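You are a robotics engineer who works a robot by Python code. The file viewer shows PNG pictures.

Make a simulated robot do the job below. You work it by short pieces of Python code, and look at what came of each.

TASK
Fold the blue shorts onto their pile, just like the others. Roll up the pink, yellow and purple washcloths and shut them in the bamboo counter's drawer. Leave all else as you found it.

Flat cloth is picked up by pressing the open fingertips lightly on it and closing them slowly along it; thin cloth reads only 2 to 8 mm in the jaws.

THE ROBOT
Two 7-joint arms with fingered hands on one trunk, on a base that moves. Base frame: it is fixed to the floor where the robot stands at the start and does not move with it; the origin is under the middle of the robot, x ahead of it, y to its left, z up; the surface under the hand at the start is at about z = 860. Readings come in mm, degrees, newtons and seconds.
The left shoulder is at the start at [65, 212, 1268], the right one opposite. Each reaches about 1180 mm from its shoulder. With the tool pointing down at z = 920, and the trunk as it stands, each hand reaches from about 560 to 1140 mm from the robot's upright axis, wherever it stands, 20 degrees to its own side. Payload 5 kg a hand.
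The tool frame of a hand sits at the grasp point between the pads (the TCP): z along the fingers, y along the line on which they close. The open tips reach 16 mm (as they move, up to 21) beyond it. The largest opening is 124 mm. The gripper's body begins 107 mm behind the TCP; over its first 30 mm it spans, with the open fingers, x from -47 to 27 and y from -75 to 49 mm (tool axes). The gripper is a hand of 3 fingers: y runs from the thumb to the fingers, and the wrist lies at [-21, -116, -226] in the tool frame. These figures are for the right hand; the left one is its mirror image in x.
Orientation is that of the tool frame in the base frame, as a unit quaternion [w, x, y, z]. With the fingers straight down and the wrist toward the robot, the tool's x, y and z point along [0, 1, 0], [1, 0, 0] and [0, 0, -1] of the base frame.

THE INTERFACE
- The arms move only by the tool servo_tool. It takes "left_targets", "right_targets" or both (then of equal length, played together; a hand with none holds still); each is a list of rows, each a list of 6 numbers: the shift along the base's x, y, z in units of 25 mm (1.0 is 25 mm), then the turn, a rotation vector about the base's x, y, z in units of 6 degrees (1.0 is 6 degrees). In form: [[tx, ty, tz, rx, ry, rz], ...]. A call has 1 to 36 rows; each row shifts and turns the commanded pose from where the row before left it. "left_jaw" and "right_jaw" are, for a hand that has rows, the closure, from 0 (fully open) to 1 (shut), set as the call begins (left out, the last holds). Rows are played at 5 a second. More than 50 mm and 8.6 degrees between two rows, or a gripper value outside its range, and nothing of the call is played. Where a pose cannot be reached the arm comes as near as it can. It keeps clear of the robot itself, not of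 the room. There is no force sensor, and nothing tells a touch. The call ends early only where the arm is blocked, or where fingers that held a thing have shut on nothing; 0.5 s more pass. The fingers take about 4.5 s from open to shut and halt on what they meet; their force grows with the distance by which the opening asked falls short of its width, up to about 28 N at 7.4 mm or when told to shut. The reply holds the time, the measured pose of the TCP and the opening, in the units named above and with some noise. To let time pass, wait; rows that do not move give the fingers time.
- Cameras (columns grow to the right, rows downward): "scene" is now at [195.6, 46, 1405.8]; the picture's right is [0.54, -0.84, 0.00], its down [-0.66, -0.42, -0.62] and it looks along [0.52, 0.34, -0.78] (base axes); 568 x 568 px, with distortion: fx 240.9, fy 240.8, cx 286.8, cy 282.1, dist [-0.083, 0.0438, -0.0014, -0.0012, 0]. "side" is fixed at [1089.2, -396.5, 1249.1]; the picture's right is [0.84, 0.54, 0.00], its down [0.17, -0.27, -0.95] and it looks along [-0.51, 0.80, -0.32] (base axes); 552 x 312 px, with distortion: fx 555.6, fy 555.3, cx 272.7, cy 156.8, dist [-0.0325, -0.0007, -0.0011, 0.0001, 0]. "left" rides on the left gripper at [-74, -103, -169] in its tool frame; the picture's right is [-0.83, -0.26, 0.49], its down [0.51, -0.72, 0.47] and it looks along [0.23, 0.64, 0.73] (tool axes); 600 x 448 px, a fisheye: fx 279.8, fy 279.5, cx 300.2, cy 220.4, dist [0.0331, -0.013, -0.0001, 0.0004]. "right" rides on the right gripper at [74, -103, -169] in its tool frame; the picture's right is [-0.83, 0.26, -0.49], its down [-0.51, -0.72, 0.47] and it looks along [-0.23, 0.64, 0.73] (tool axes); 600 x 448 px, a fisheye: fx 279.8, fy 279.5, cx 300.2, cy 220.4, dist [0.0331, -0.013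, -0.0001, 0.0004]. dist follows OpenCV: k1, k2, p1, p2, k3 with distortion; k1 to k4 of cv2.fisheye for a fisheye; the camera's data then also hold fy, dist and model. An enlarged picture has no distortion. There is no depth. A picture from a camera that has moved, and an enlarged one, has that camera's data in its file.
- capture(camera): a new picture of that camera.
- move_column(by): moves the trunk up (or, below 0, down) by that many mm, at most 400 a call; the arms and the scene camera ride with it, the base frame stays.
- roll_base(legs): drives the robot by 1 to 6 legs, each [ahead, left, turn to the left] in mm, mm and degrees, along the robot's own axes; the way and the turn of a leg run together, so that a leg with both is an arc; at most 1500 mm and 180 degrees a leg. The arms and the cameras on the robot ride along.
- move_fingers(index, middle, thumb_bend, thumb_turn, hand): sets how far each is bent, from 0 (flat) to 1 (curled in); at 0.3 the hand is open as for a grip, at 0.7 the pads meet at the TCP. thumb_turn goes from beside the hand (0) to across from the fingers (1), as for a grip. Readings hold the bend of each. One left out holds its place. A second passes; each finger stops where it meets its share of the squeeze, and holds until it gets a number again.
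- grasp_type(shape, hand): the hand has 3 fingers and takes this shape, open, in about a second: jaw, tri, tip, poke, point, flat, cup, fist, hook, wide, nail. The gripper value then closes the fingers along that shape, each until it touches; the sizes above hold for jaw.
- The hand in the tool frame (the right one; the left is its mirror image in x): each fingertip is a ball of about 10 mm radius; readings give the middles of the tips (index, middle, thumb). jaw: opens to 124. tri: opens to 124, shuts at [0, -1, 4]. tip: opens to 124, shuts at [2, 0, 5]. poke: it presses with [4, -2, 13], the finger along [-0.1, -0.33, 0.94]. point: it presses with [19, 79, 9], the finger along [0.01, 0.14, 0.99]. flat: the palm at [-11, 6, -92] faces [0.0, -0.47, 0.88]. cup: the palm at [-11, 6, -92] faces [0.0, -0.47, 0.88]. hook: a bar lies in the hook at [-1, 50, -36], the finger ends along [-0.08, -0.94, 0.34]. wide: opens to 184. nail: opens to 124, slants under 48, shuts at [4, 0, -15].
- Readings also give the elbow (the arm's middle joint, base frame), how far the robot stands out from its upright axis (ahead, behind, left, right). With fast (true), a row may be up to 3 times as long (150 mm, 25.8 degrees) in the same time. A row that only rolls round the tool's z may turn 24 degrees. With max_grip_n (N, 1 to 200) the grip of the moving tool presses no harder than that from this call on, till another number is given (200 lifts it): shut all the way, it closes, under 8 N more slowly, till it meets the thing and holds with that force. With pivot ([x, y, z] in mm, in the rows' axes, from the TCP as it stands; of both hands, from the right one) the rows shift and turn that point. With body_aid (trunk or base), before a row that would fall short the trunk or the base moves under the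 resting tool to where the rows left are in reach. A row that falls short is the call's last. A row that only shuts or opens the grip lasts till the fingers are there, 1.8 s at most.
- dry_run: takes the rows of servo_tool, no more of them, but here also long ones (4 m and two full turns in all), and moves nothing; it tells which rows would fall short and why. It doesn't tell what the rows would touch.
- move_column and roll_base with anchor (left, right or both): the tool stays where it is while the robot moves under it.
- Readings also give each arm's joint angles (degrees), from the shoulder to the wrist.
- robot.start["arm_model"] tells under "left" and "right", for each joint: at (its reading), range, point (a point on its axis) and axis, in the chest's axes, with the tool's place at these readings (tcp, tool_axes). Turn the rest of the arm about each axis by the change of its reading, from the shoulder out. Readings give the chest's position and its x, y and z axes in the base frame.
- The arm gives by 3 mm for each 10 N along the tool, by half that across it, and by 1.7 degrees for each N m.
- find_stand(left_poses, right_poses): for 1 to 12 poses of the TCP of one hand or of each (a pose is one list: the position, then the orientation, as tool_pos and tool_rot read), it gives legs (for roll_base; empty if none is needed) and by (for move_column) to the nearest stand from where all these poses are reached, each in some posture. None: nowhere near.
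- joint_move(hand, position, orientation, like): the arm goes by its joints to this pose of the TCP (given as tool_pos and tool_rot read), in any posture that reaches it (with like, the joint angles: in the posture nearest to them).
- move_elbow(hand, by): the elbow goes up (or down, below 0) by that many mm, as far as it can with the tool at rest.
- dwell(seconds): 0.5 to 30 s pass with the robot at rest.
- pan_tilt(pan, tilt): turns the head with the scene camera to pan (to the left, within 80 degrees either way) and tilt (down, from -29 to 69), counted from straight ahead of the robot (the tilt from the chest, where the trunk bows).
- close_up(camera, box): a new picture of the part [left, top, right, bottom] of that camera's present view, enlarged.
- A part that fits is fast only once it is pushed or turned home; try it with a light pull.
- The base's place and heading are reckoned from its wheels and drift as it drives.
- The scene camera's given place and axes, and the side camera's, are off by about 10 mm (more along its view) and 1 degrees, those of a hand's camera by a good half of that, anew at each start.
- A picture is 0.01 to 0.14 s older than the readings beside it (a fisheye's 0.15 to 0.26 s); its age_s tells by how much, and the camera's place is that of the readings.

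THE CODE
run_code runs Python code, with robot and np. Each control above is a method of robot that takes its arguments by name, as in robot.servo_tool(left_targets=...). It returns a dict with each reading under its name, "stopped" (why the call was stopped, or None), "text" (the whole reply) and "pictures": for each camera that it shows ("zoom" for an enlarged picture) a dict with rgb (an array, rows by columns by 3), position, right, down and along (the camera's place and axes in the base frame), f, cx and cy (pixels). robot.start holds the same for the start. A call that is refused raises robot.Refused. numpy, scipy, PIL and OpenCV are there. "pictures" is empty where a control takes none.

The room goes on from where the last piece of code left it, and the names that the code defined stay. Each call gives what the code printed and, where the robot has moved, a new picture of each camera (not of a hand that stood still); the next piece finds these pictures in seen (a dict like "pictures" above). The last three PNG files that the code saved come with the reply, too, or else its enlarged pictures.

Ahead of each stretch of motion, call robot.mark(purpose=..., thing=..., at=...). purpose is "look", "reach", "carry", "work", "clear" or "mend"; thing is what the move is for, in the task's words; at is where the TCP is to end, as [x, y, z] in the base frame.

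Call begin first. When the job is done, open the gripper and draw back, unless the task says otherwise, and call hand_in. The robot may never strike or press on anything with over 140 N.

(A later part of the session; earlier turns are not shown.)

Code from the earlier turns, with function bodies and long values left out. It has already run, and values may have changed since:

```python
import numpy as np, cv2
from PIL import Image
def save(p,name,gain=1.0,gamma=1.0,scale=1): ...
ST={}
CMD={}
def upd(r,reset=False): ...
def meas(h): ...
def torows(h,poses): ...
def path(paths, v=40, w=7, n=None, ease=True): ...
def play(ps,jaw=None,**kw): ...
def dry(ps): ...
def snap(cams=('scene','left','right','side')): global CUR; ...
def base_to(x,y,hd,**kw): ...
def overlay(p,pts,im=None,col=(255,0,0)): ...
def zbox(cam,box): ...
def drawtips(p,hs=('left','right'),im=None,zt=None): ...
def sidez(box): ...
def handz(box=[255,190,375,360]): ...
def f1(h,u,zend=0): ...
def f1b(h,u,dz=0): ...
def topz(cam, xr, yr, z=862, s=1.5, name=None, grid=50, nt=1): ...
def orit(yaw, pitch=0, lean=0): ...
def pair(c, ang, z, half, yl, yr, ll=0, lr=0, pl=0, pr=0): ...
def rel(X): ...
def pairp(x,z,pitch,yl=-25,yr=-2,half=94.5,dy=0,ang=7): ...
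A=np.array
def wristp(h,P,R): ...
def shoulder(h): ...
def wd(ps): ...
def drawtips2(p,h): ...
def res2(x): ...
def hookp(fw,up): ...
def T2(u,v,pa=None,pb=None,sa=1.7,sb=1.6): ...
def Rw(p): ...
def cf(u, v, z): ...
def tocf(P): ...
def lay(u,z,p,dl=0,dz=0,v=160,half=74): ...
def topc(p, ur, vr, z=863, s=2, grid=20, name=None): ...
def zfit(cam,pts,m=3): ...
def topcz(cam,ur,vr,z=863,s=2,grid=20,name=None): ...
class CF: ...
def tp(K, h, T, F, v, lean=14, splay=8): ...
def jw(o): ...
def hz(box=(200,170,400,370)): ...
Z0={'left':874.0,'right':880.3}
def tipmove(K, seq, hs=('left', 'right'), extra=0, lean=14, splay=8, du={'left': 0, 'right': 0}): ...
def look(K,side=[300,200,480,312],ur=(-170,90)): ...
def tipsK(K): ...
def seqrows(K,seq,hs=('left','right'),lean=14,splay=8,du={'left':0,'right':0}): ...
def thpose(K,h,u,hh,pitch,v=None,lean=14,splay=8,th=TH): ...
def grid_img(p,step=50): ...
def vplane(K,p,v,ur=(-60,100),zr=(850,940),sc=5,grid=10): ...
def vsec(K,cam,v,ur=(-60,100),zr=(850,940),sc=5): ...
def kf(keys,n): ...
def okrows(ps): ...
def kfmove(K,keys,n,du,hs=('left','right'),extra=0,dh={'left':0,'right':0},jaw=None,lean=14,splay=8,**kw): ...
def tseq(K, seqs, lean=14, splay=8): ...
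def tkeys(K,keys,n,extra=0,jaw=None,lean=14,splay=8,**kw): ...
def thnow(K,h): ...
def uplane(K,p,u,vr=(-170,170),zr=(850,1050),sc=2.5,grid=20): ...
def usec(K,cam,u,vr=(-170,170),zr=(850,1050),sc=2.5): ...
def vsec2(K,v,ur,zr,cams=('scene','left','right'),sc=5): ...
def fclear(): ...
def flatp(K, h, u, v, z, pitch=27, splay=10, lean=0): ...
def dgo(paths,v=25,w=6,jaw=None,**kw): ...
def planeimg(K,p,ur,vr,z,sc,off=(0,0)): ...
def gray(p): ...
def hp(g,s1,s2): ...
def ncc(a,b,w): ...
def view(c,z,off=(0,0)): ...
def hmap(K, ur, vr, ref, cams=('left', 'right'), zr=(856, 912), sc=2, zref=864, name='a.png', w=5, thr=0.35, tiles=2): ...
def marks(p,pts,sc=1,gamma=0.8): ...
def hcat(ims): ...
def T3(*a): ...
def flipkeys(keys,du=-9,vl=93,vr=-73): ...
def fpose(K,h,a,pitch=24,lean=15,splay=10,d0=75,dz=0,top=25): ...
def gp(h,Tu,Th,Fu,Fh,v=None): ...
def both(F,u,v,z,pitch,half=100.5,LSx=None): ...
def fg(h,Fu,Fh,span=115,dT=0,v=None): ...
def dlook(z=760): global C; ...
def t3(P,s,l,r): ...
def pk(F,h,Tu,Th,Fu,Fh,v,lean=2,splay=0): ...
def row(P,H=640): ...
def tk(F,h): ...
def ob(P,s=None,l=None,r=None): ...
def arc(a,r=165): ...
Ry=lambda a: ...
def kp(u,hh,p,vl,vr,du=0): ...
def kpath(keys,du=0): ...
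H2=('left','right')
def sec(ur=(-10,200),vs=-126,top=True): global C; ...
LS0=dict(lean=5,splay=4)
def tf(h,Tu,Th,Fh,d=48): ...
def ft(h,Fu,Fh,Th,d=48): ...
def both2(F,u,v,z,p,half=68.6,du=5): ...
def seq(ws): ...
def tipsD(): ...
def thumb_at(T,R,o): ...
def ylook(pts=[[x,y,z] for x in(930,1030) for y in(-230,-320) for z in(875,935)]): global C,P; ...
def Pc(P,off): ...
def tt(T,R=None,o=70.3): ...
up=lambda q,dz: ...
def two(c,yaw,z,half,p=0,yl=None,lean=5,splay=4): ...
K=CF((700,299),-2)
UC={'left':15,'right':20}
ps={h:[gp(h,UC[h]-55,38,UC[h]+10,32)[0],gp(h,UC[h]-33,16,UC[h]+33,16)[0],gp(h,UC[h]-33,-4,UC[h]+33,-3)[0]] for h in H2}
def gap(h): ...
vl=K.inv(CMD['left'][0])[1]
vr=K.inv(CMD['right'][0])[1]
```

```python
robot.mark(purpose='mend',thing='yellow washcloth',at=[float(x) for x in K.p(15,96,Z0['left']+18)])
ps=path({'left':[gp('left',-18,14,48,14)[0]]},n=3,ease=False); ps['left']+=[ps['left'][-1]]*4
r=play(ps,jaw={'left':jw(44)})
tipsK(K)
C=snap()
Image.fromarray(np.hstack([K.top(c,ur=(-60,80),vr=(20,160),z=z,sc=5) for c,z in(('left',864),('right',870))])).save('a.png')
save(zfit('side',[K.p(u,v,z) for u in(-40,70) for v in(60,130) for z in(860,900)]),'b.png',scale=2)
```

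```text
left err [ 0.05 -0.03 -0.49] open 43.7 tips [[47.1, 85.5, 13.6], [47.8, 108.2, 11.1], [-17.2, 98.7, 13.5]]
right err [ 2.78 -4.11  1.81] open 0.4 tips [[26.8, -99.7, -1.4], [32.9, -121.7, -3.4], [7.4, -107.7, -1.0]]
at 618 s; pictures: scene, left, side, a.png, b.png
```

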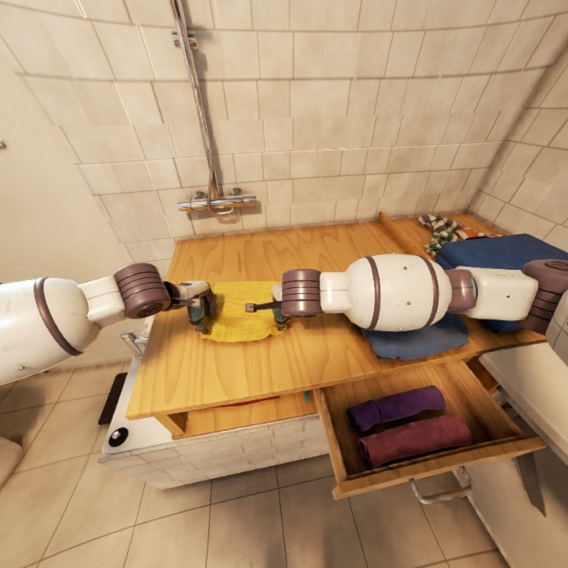

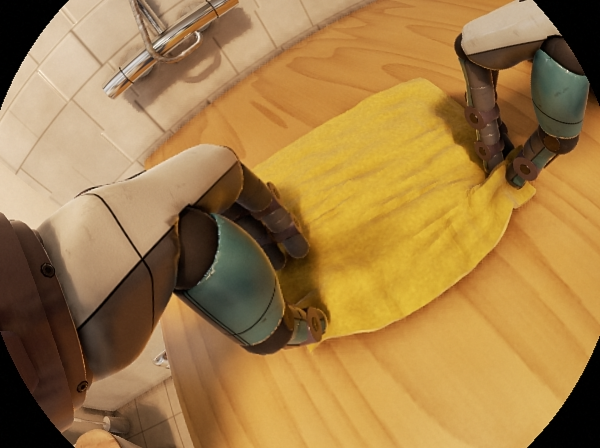

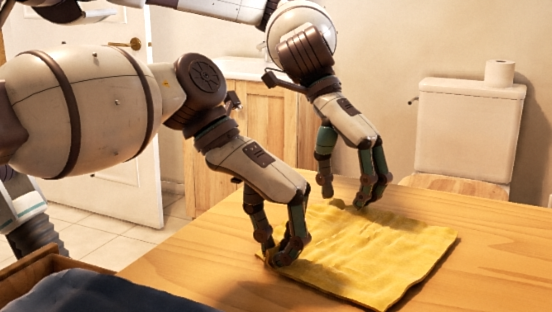

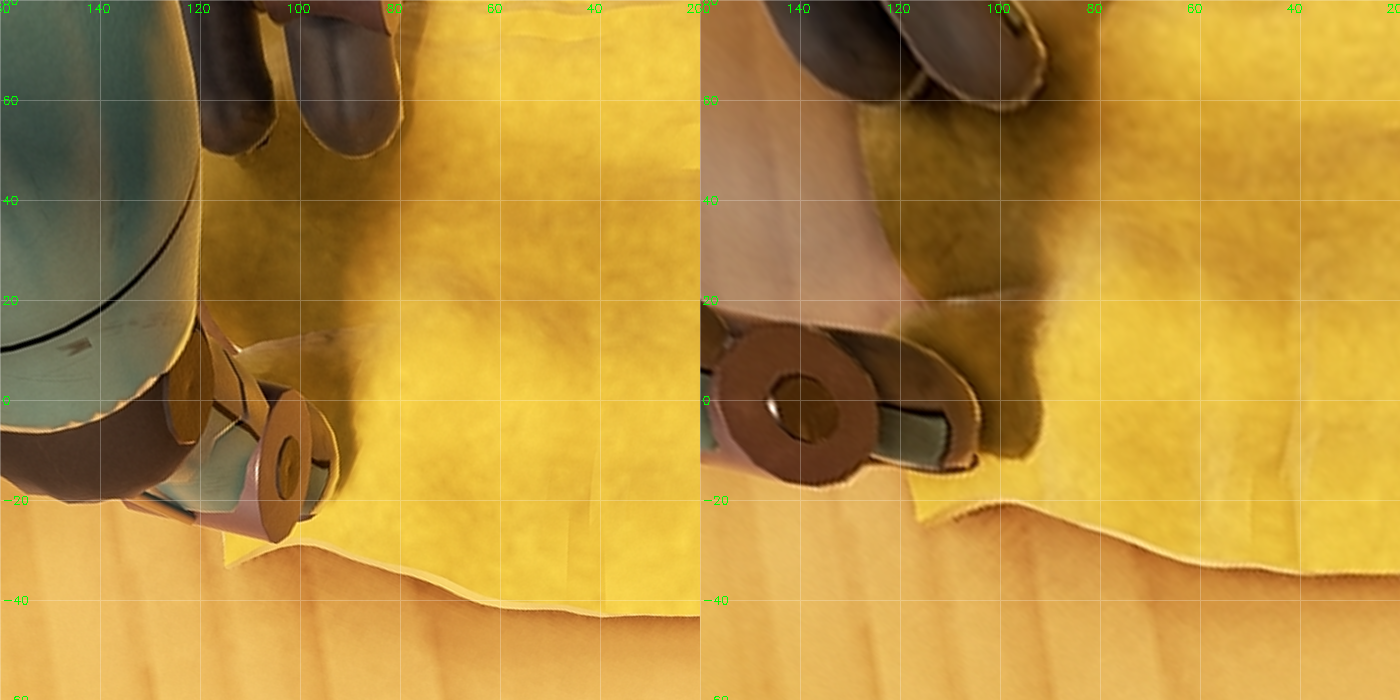

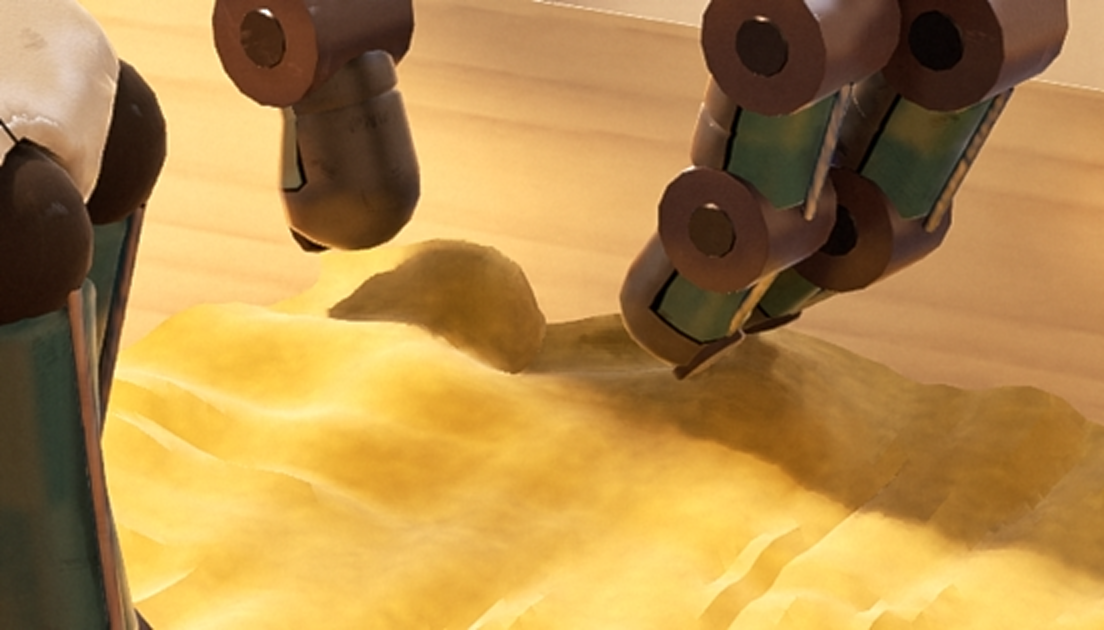

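```python
robot.mark(purpose='mend',thing='yellow washcloth',at=[float(x) for x in K.p(12,94,Z0['left'])])
r=dgo({'left':[gp('left',-20,-3.5,46,-3,v=94)[0]]},v=8)
tk(K,'left')
r=play({'left':[CMD['left']]*11},jaw={'left':1.0})
print(ST['left_fingertips'],gap('left'),gap('right'))
C=snap(); save(hz((190,150,410,370)),'c.png',gamma=1.2)
save(zfit('side',[K.p(u,v,z) for u in(-40,70) for v in(60,130) for z in(860,900)]),'b.png',scale=2)
```

```text
left err [-0.2  0.2  1.6] open 44.1 [[44.9, 83.8, -1.2], [45.6, 106.4, -3.8], [-19.4, 96.9, -2.1]] [[-8.1, 32.2, 4.8], [14.7, 31.3, 5.3], [0.4, -32.8, 4.2]]
[[-7.6, 4.2, 5.0], [16.3, 5.2, 4.1], [0.0, -14.2, 4.3]] [19.9 25.3] [21.  29.2]
at 623 s; pictures: scene, left, side, c.png, b.png
```

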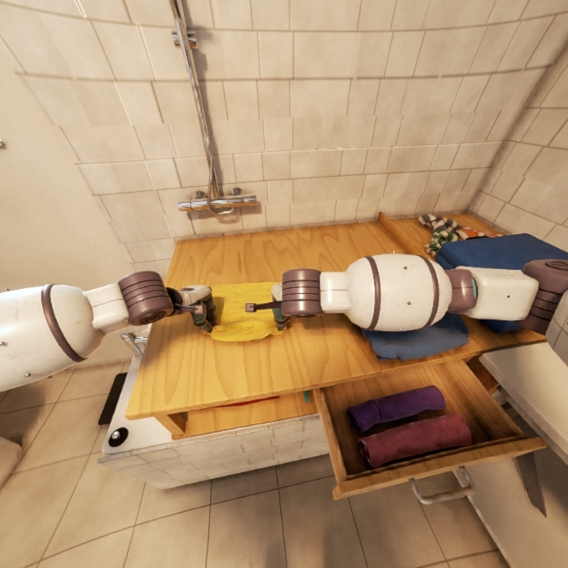

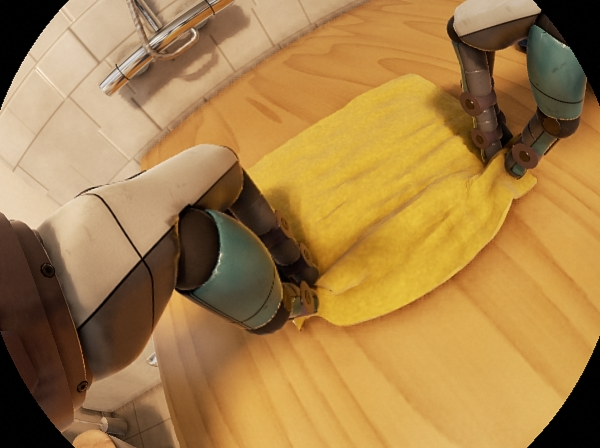

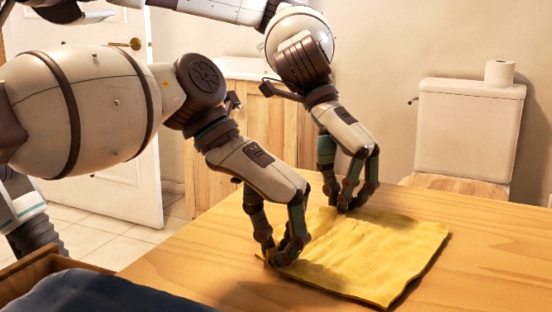

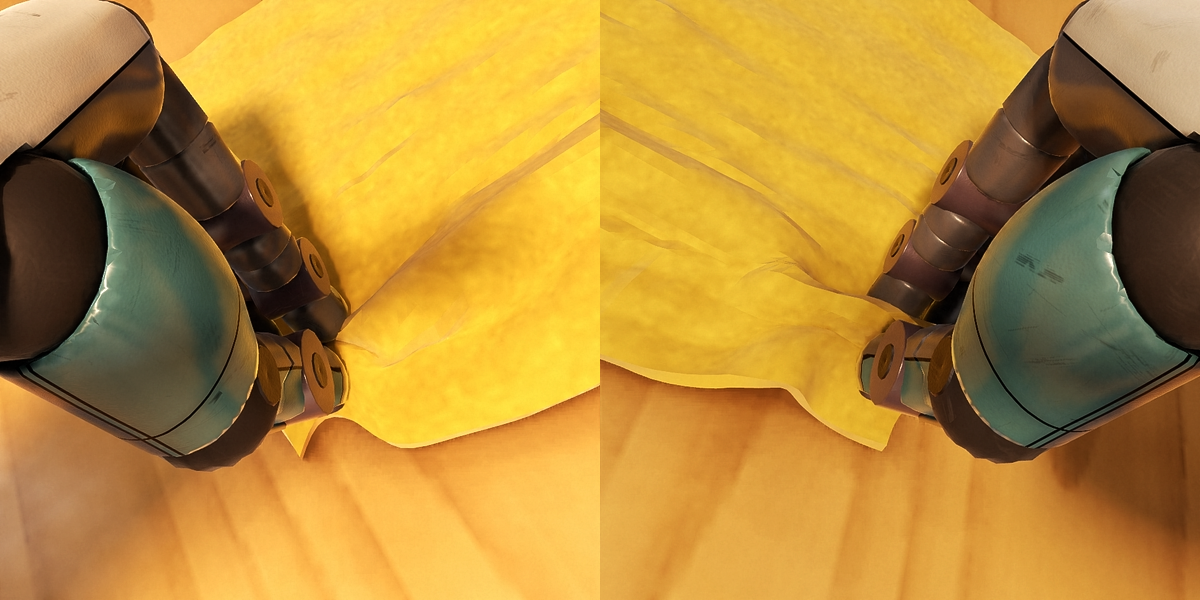

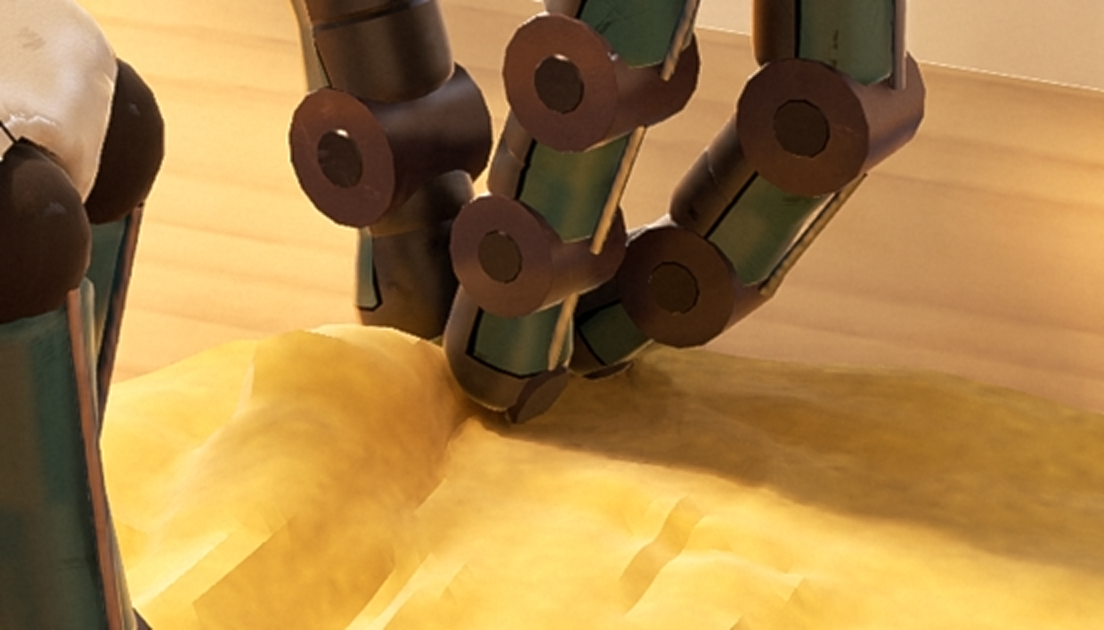

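```python
vl=K.inv(CMD['left'][0])[1]; vr=K.inv(CMD['right'][0])[1]; print(vl,vr)
robot.mark(purpose='work',thing='yellow washcloth',at=[float(x) for x in K.p(24,0,Z0['left']+80)])
r=dgo(kpath([(14,25,0,vl,vr),(24,80,0,vl+1,vr-0.5)],du=3),v=18)
print(ST['left_fingertips'],ST['right_fingertips'],gap('left'),gap('right'))
look(K,side=[200,110,480,312],ur=(-40,260))
```

```text
94.3 -103.3
[[-7.6, 4.2, 5.0], [16.0, 4.5, 5.0], [0.0, -14.2, 4.3]] [[6.8, 6.4, 4.6], [-15.6, 10.9, 4.8], [0.3, -13.5, 3.3]] [19.9 24.6] [21.  29.2]
at 625 s; pictures: scene, right, left, side, a.png, b.png, c.png
```

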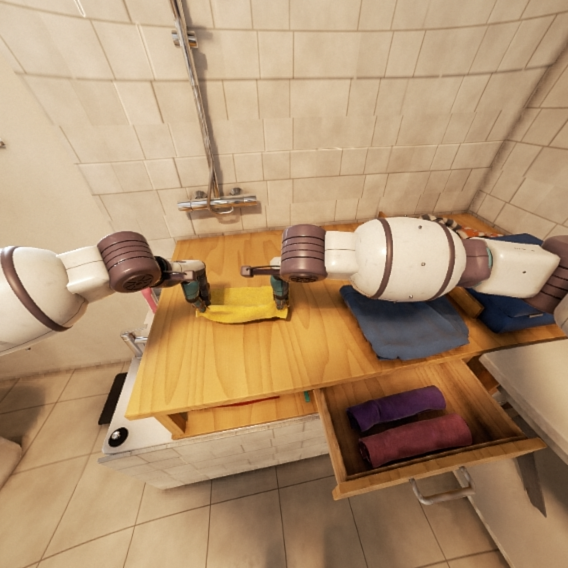

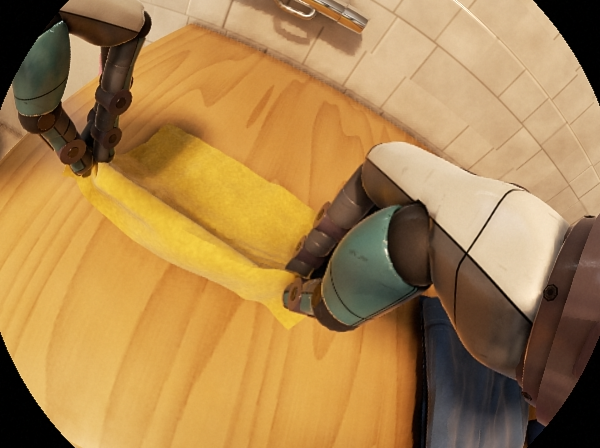

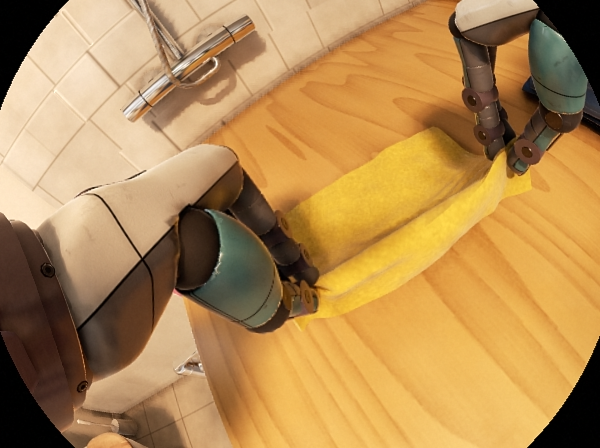

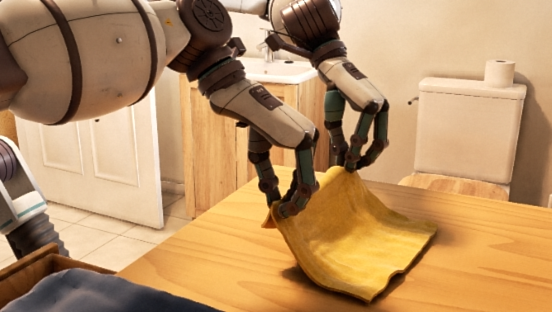

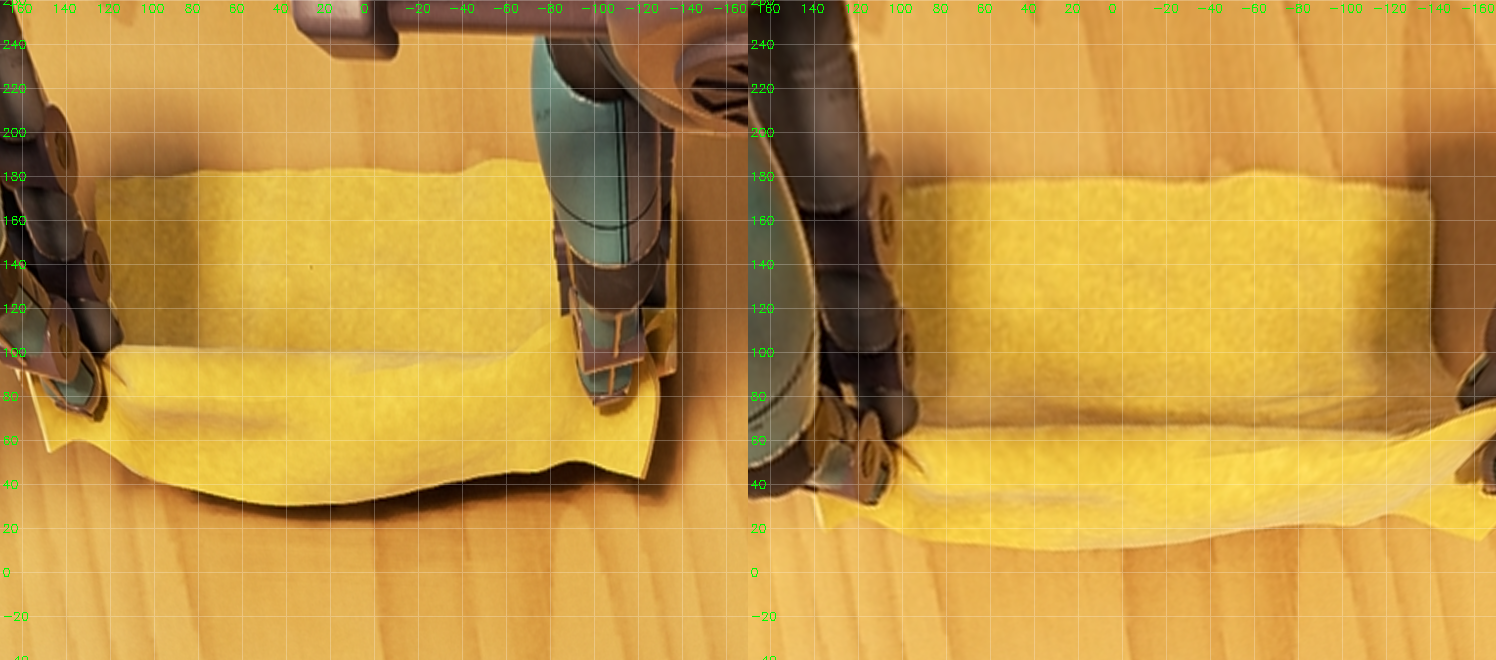

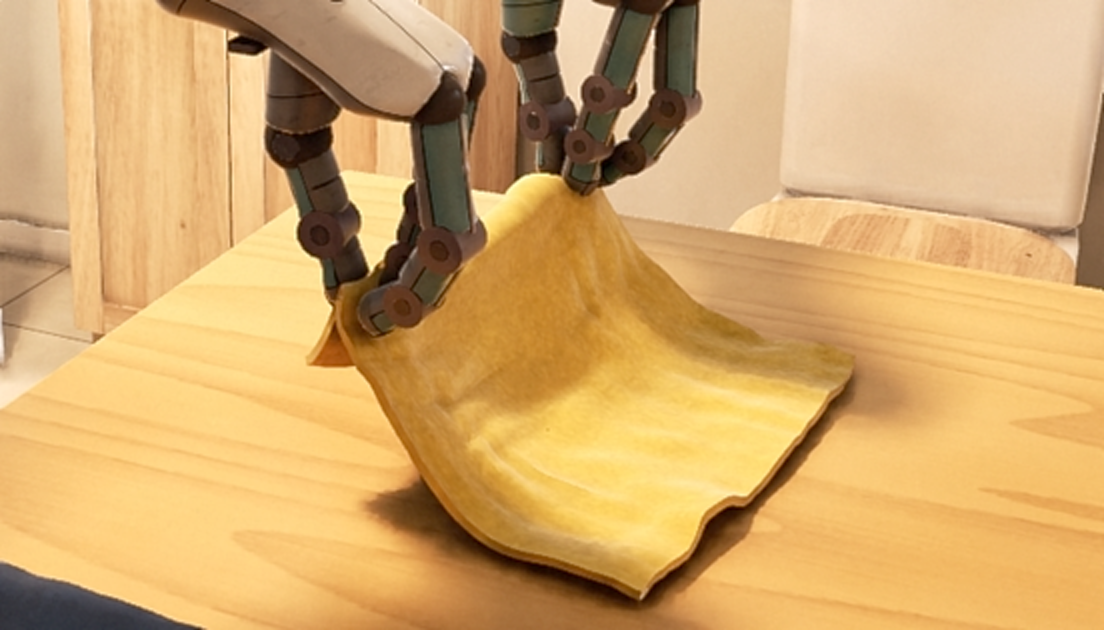

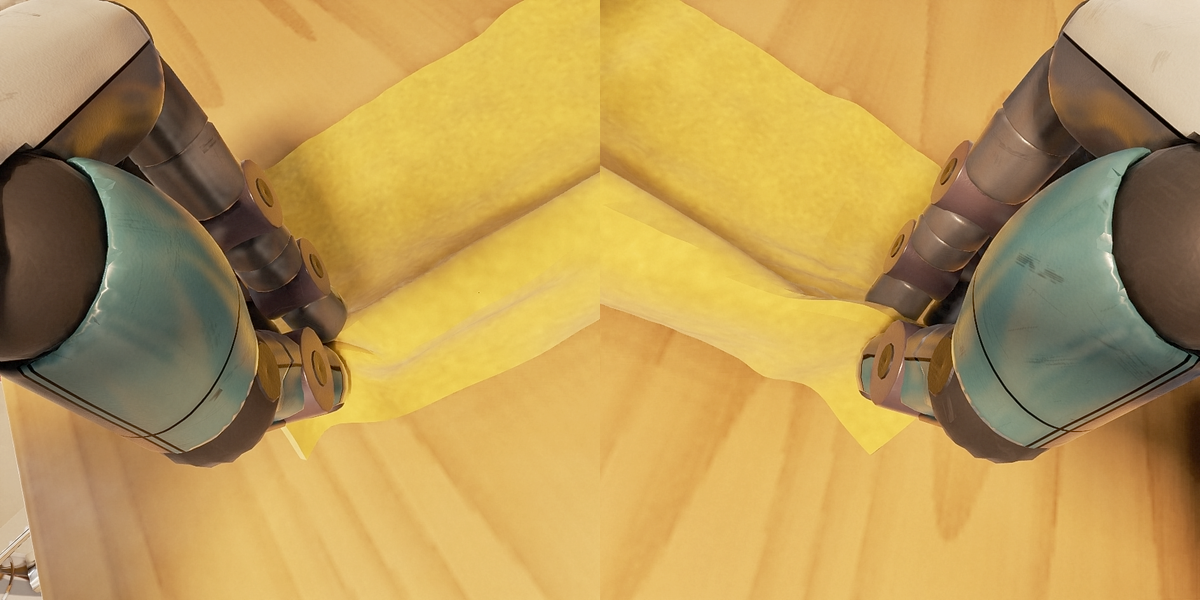

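```python
K=CF((736,291),-2)
vl=K.inv(CMD['left'][0])[1]; vr=K.inv(CMD['right'][0])[1]; print(vl,vr,K.inv(CMD['left'][0]))
vl2,vr2=vl+1.5,vr-1.5
robot.mark(purpose='work',thing='yellow washcloth',at=[float(x) for x in K.p(14,0,Z0['left']+215)])
r=dgo(kpath([(12,150,0,vl+1,vr-1),(14,215,0,vl2,vr2)],du=1),v=28)
print(gap('left'),gap('right')); fclear()
C=snap()
pts=[K.p(u,v,z) for u in(-30,90) for v in(-150,150) for z in(855,1110)]
P={c:zfit(c,pts) for c in('scene','side')}
Image.fromarray(row(P,700)).save('a.png')
```

```text
102.0 -97.1 [-12.3 102.  954. ]
[19.9 24.6] [21.  29.2]
left elbow [ 372.  793. 1246.] bulge [ 545.  572. 1287.] low 1202 wrist [ 643.  447. 1311.] q [109.8, 51.8, -78.3, 116.1, 64.3, -71.4, 54.9]
right elbow [ 550. -284. 1240.] bulge [ 605.  -10. 1291.] low 1206 wrist [ 636.  144. 1319.] q [109.2, 45.0, -76.5, 121.4, 55.8, -89.3, 79.8]
at 629 s; pictures: scene, right, left, side, a.png
```

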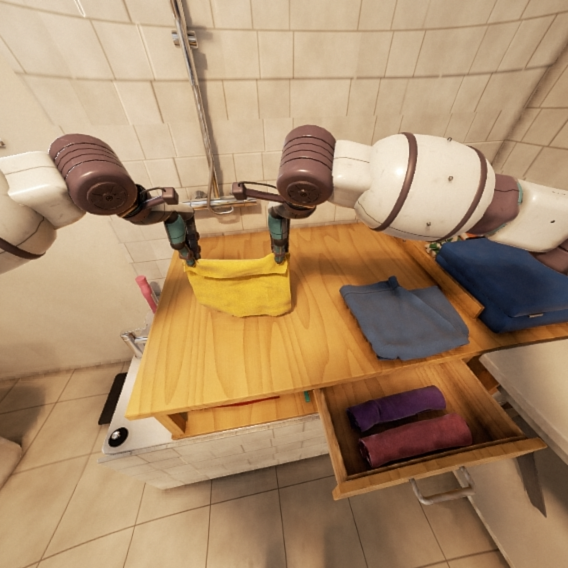

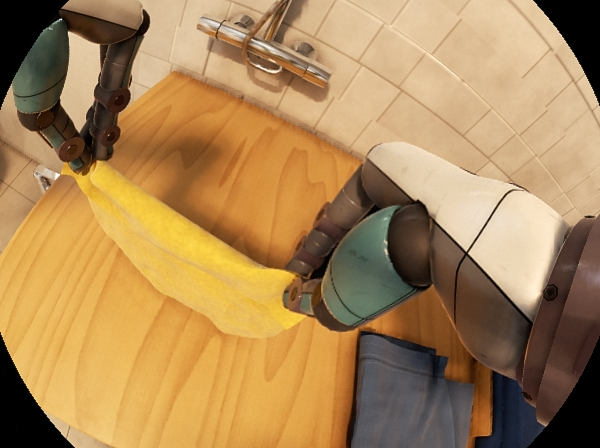

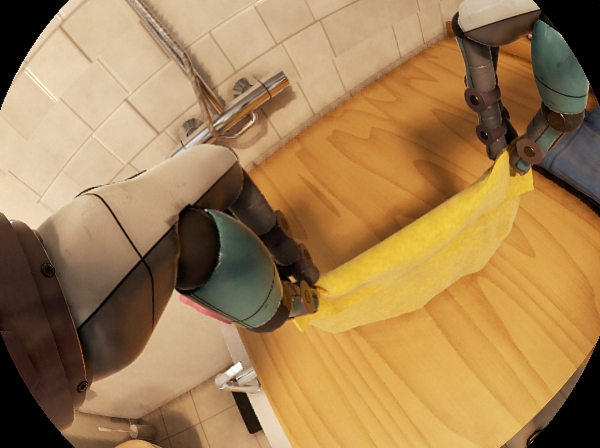

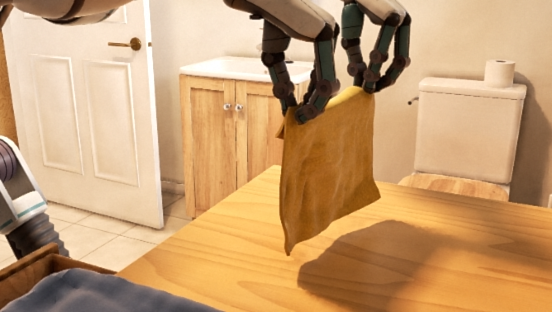

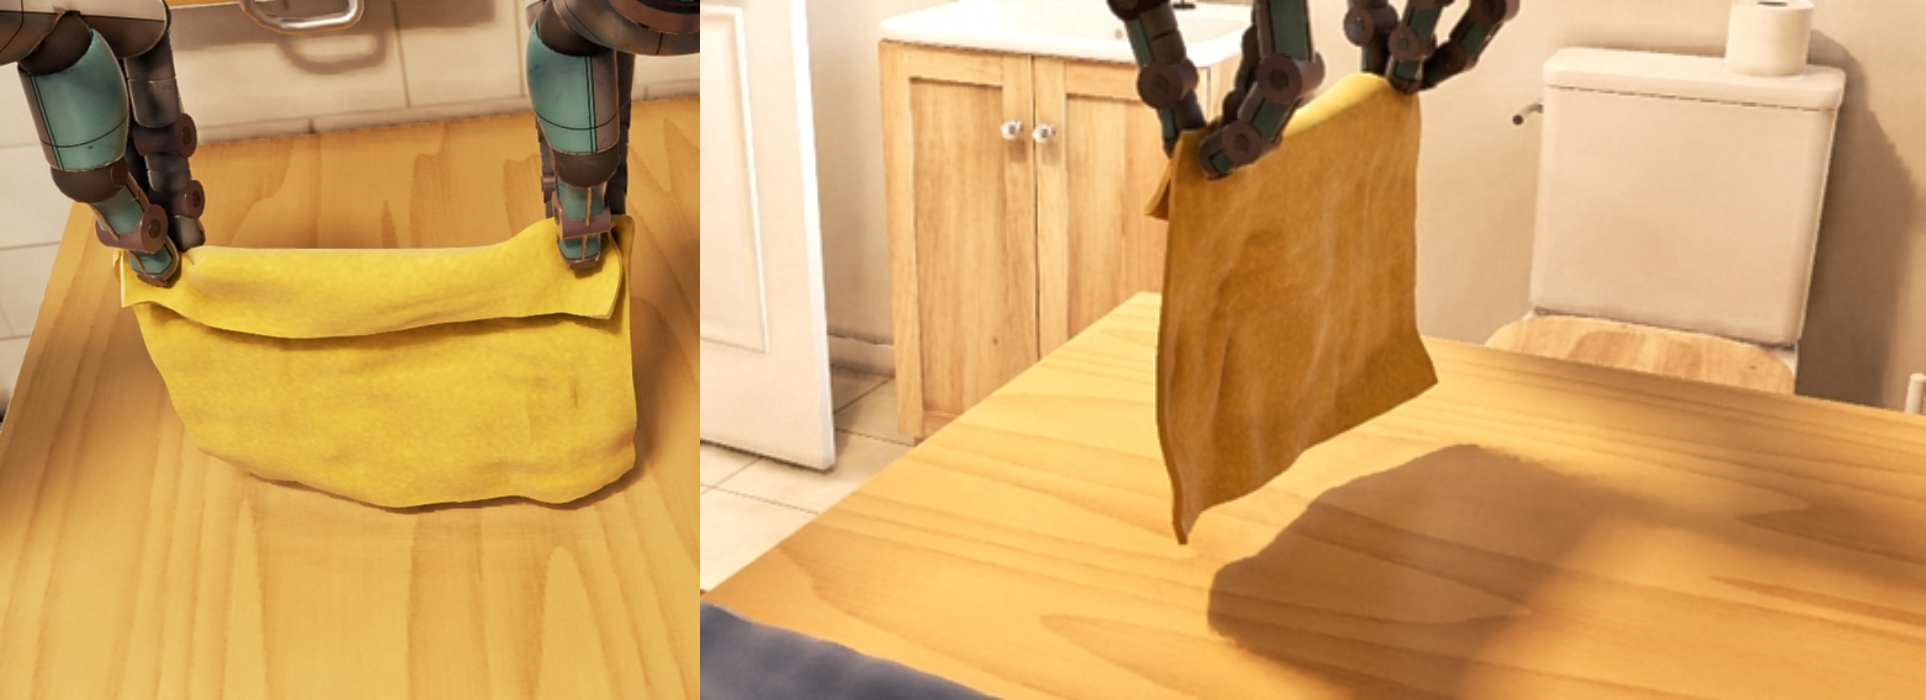

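```python
keys=[(18,192,0),(40,177,1),(80,157,4),(125,119,10),(166,82,18),(192,60,27)]
robot.mark(purpose='work',thing='yellow washcloth',at=[float(x) for x in K.p(192,0,Z0['left']+60)])
r=dgo(kpath([(u,h,p,vl2,vr2) for u,h,p in keys],du=0),v=22)
tipsK(K); fclear(); print(gap('left'),gap('right'))
look(K,side=[330,150,552,312],ur=(-20,300))
```

```text
left err [-0.4  -0.84 -1.7 ] open 0.0 tips [[196.8, 94.3, 56.2], [201.0, 116.9, 56.1], [180.5, 103.1, 47.9]]
right err [ 2.76 -5.16  0.1 ] open 0.0 tips [[204.2, -95.6, 57.9], [209.2, -117.6, 60.1], [185.3, -103.4, 51.5]]
left elbow [ 402.  739. 1113.] bulge [ 613.  551. 1091.] low 1006 wrist [ 731.  446. 1079.] q [89.8, 42.4, -78.0, 97.2, 18.0, -41.7, 66.2]
right elbow [ 545. -262. 1139.] bulge [ 660.   -5. 1107.] low 1022 wrist [ 724.  140. 1089.] q [95.0, 41.6, -86.0, 104.5, 9.7, -65.7, 86.1]
[20.2 26. ] [21.5 29.1]
at 632 s; pictures: scene, right, left, side, a.png, b.png, c.png
```

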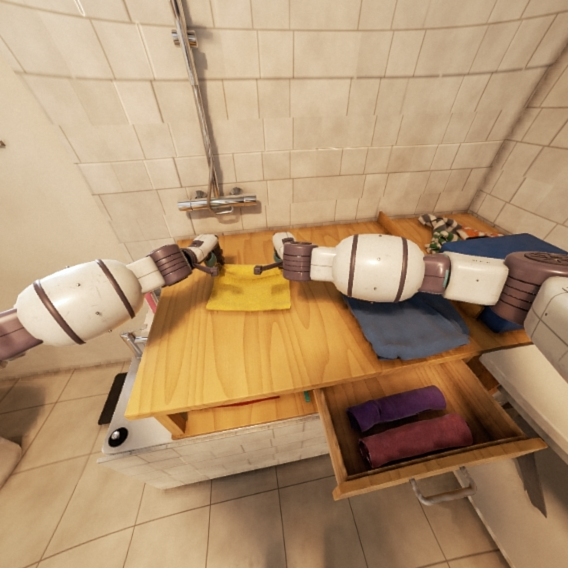

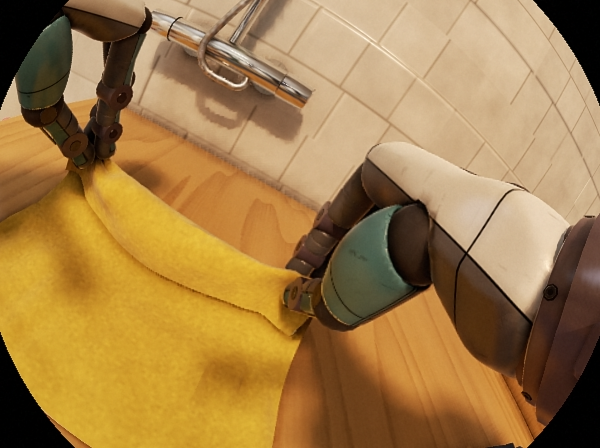

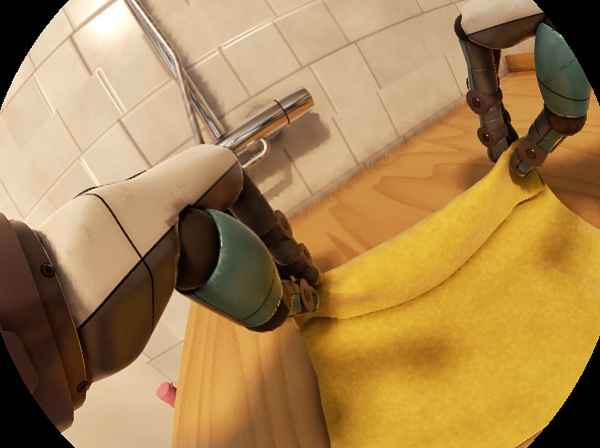

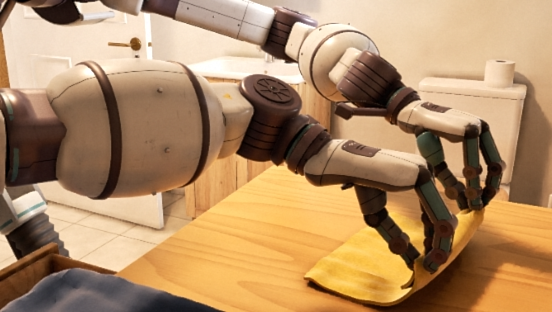

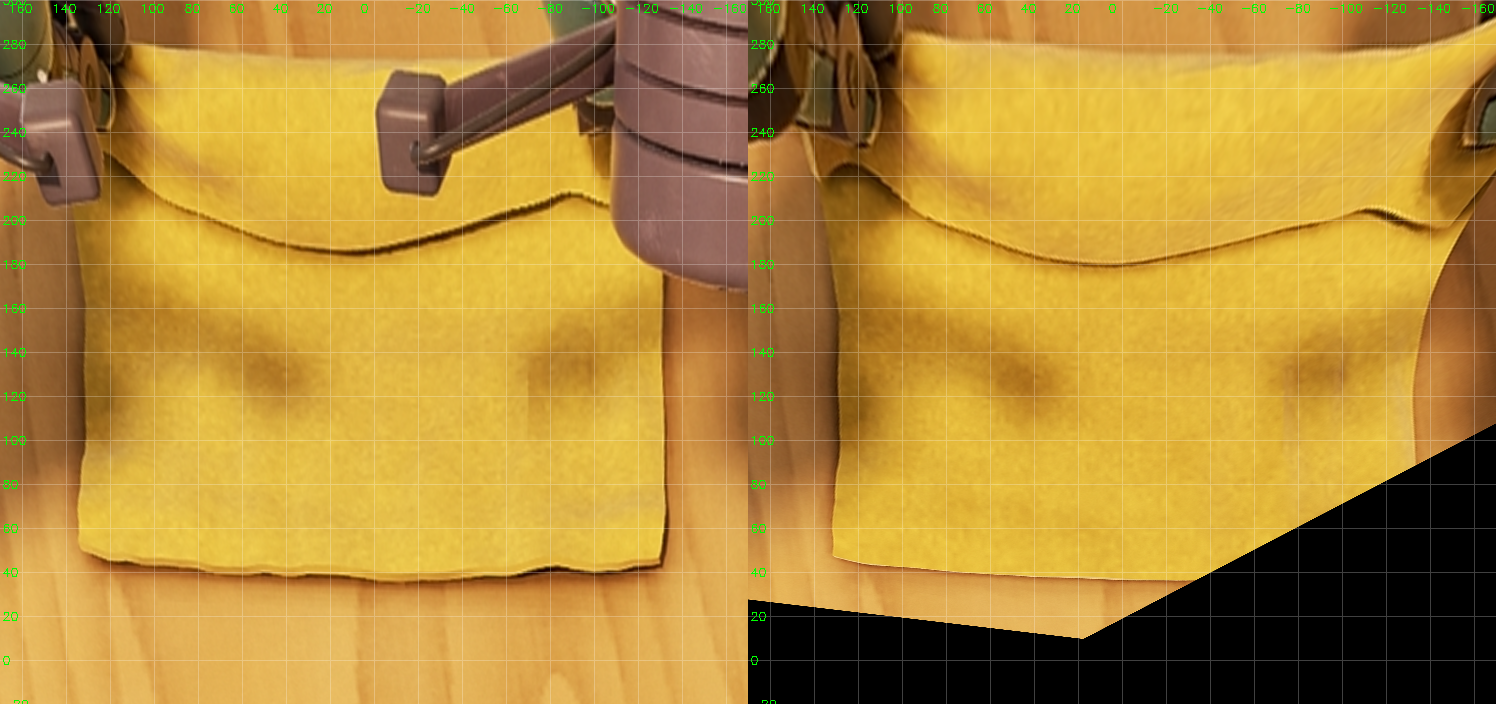

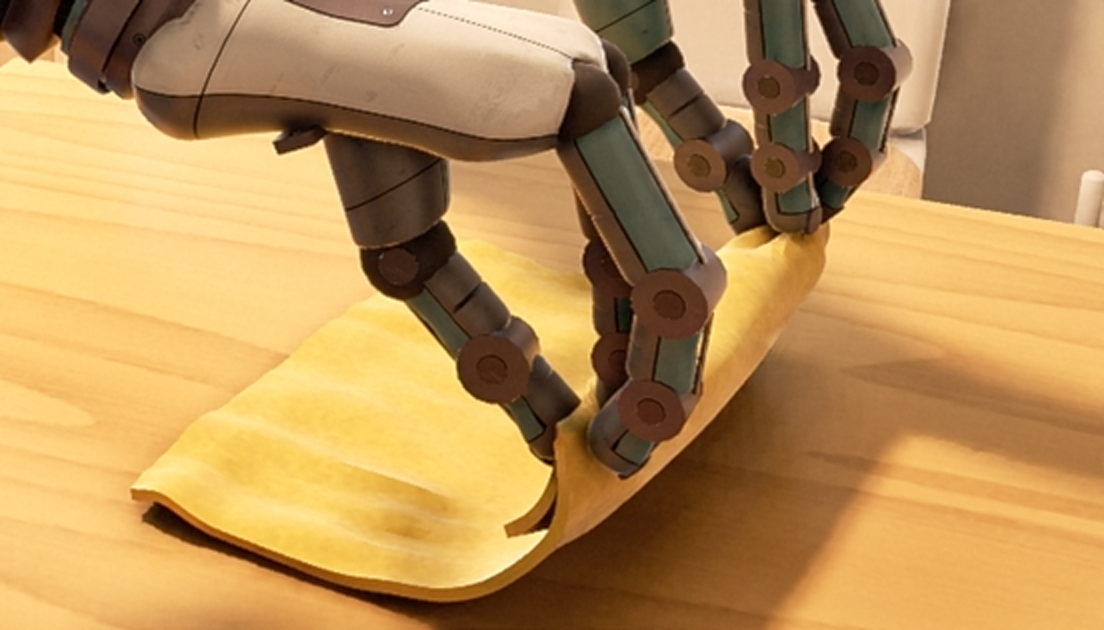

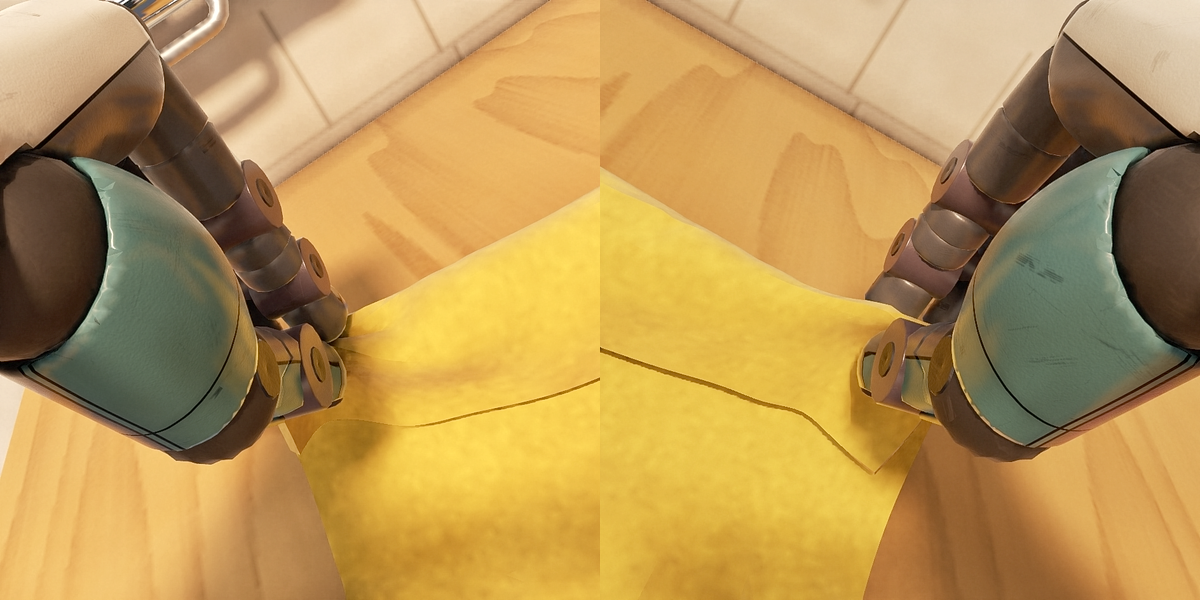

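```python
robot.mark(purpose='work',thing='yellow washcloth',at=[float(x) for x in K.p(121,0,Z0['left']+14)])
r=upd(robot.move_elbow(hand='left',by=55)); fclear(); print(meas('left')[0]-CMD['left'][0])
keys=[(168,58,33),(147,47,42),(131,29,47),(121,14,49)]
r=dgo(kpath([(u,h,p,vl2,vr2) for u,h,p in keys],du=0),v=14)
tipsK(K); fclear(); print(gap('left'),gap('right'))
look(K,side=[330,180,510,312],ur=(-20,240))
```

```text
left elbow [ 418.  745. 1169.] bulge [ 619.  553. 1111.] low 1025 wrist [ 732.  446. 1079.] q [100.0, 43.1, -92.3, 97.2, 15.3, -39.3, 78.4]
right elbow [ 545. -262. 1139.] bulge [ 660.   -5. 1107.] low 1022 wrist [ 724.  140. 1089.] q [94.9, 41.6, -86.0, 104.5, 9.7, -65.7, 86.1]
[ 0.1  -0.34 -1.8 ]
left err [-0.14 -0.21 -1.1 ] open 0.0 tips [[126.5, 95.0, 12.8], [131.7, 117.5, 13.8], [115.0, 104.1, 0.2]]
right err [ 2.71 -4.54 -0.2 ] open 0.0 tips [[133.3, -95.0, 15.3], [137.0, -117.0, 19.2], [118.9, -102.2, 2.9]]
left elbow [ 326.  764. 1051.] bulge [514. 562. 985.] low 897 wrist [620. 448. 948.] q [75.6, 47.8, -79.4, 105.7, -36.3, -42.6, 102.3]
right elbow [ 507. -271. 1066.] bulge [574.  -5. 995.] low 905 wrist [612. 145. 955.] q [83.1, 42.3, -91.5, 111.3, -29.6, -75.2, 101.4]
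[19.3 25.4] [20.3 28.6]
at 635 s; pictures: scene, right, left, side, a.png, b.png, c.png
```

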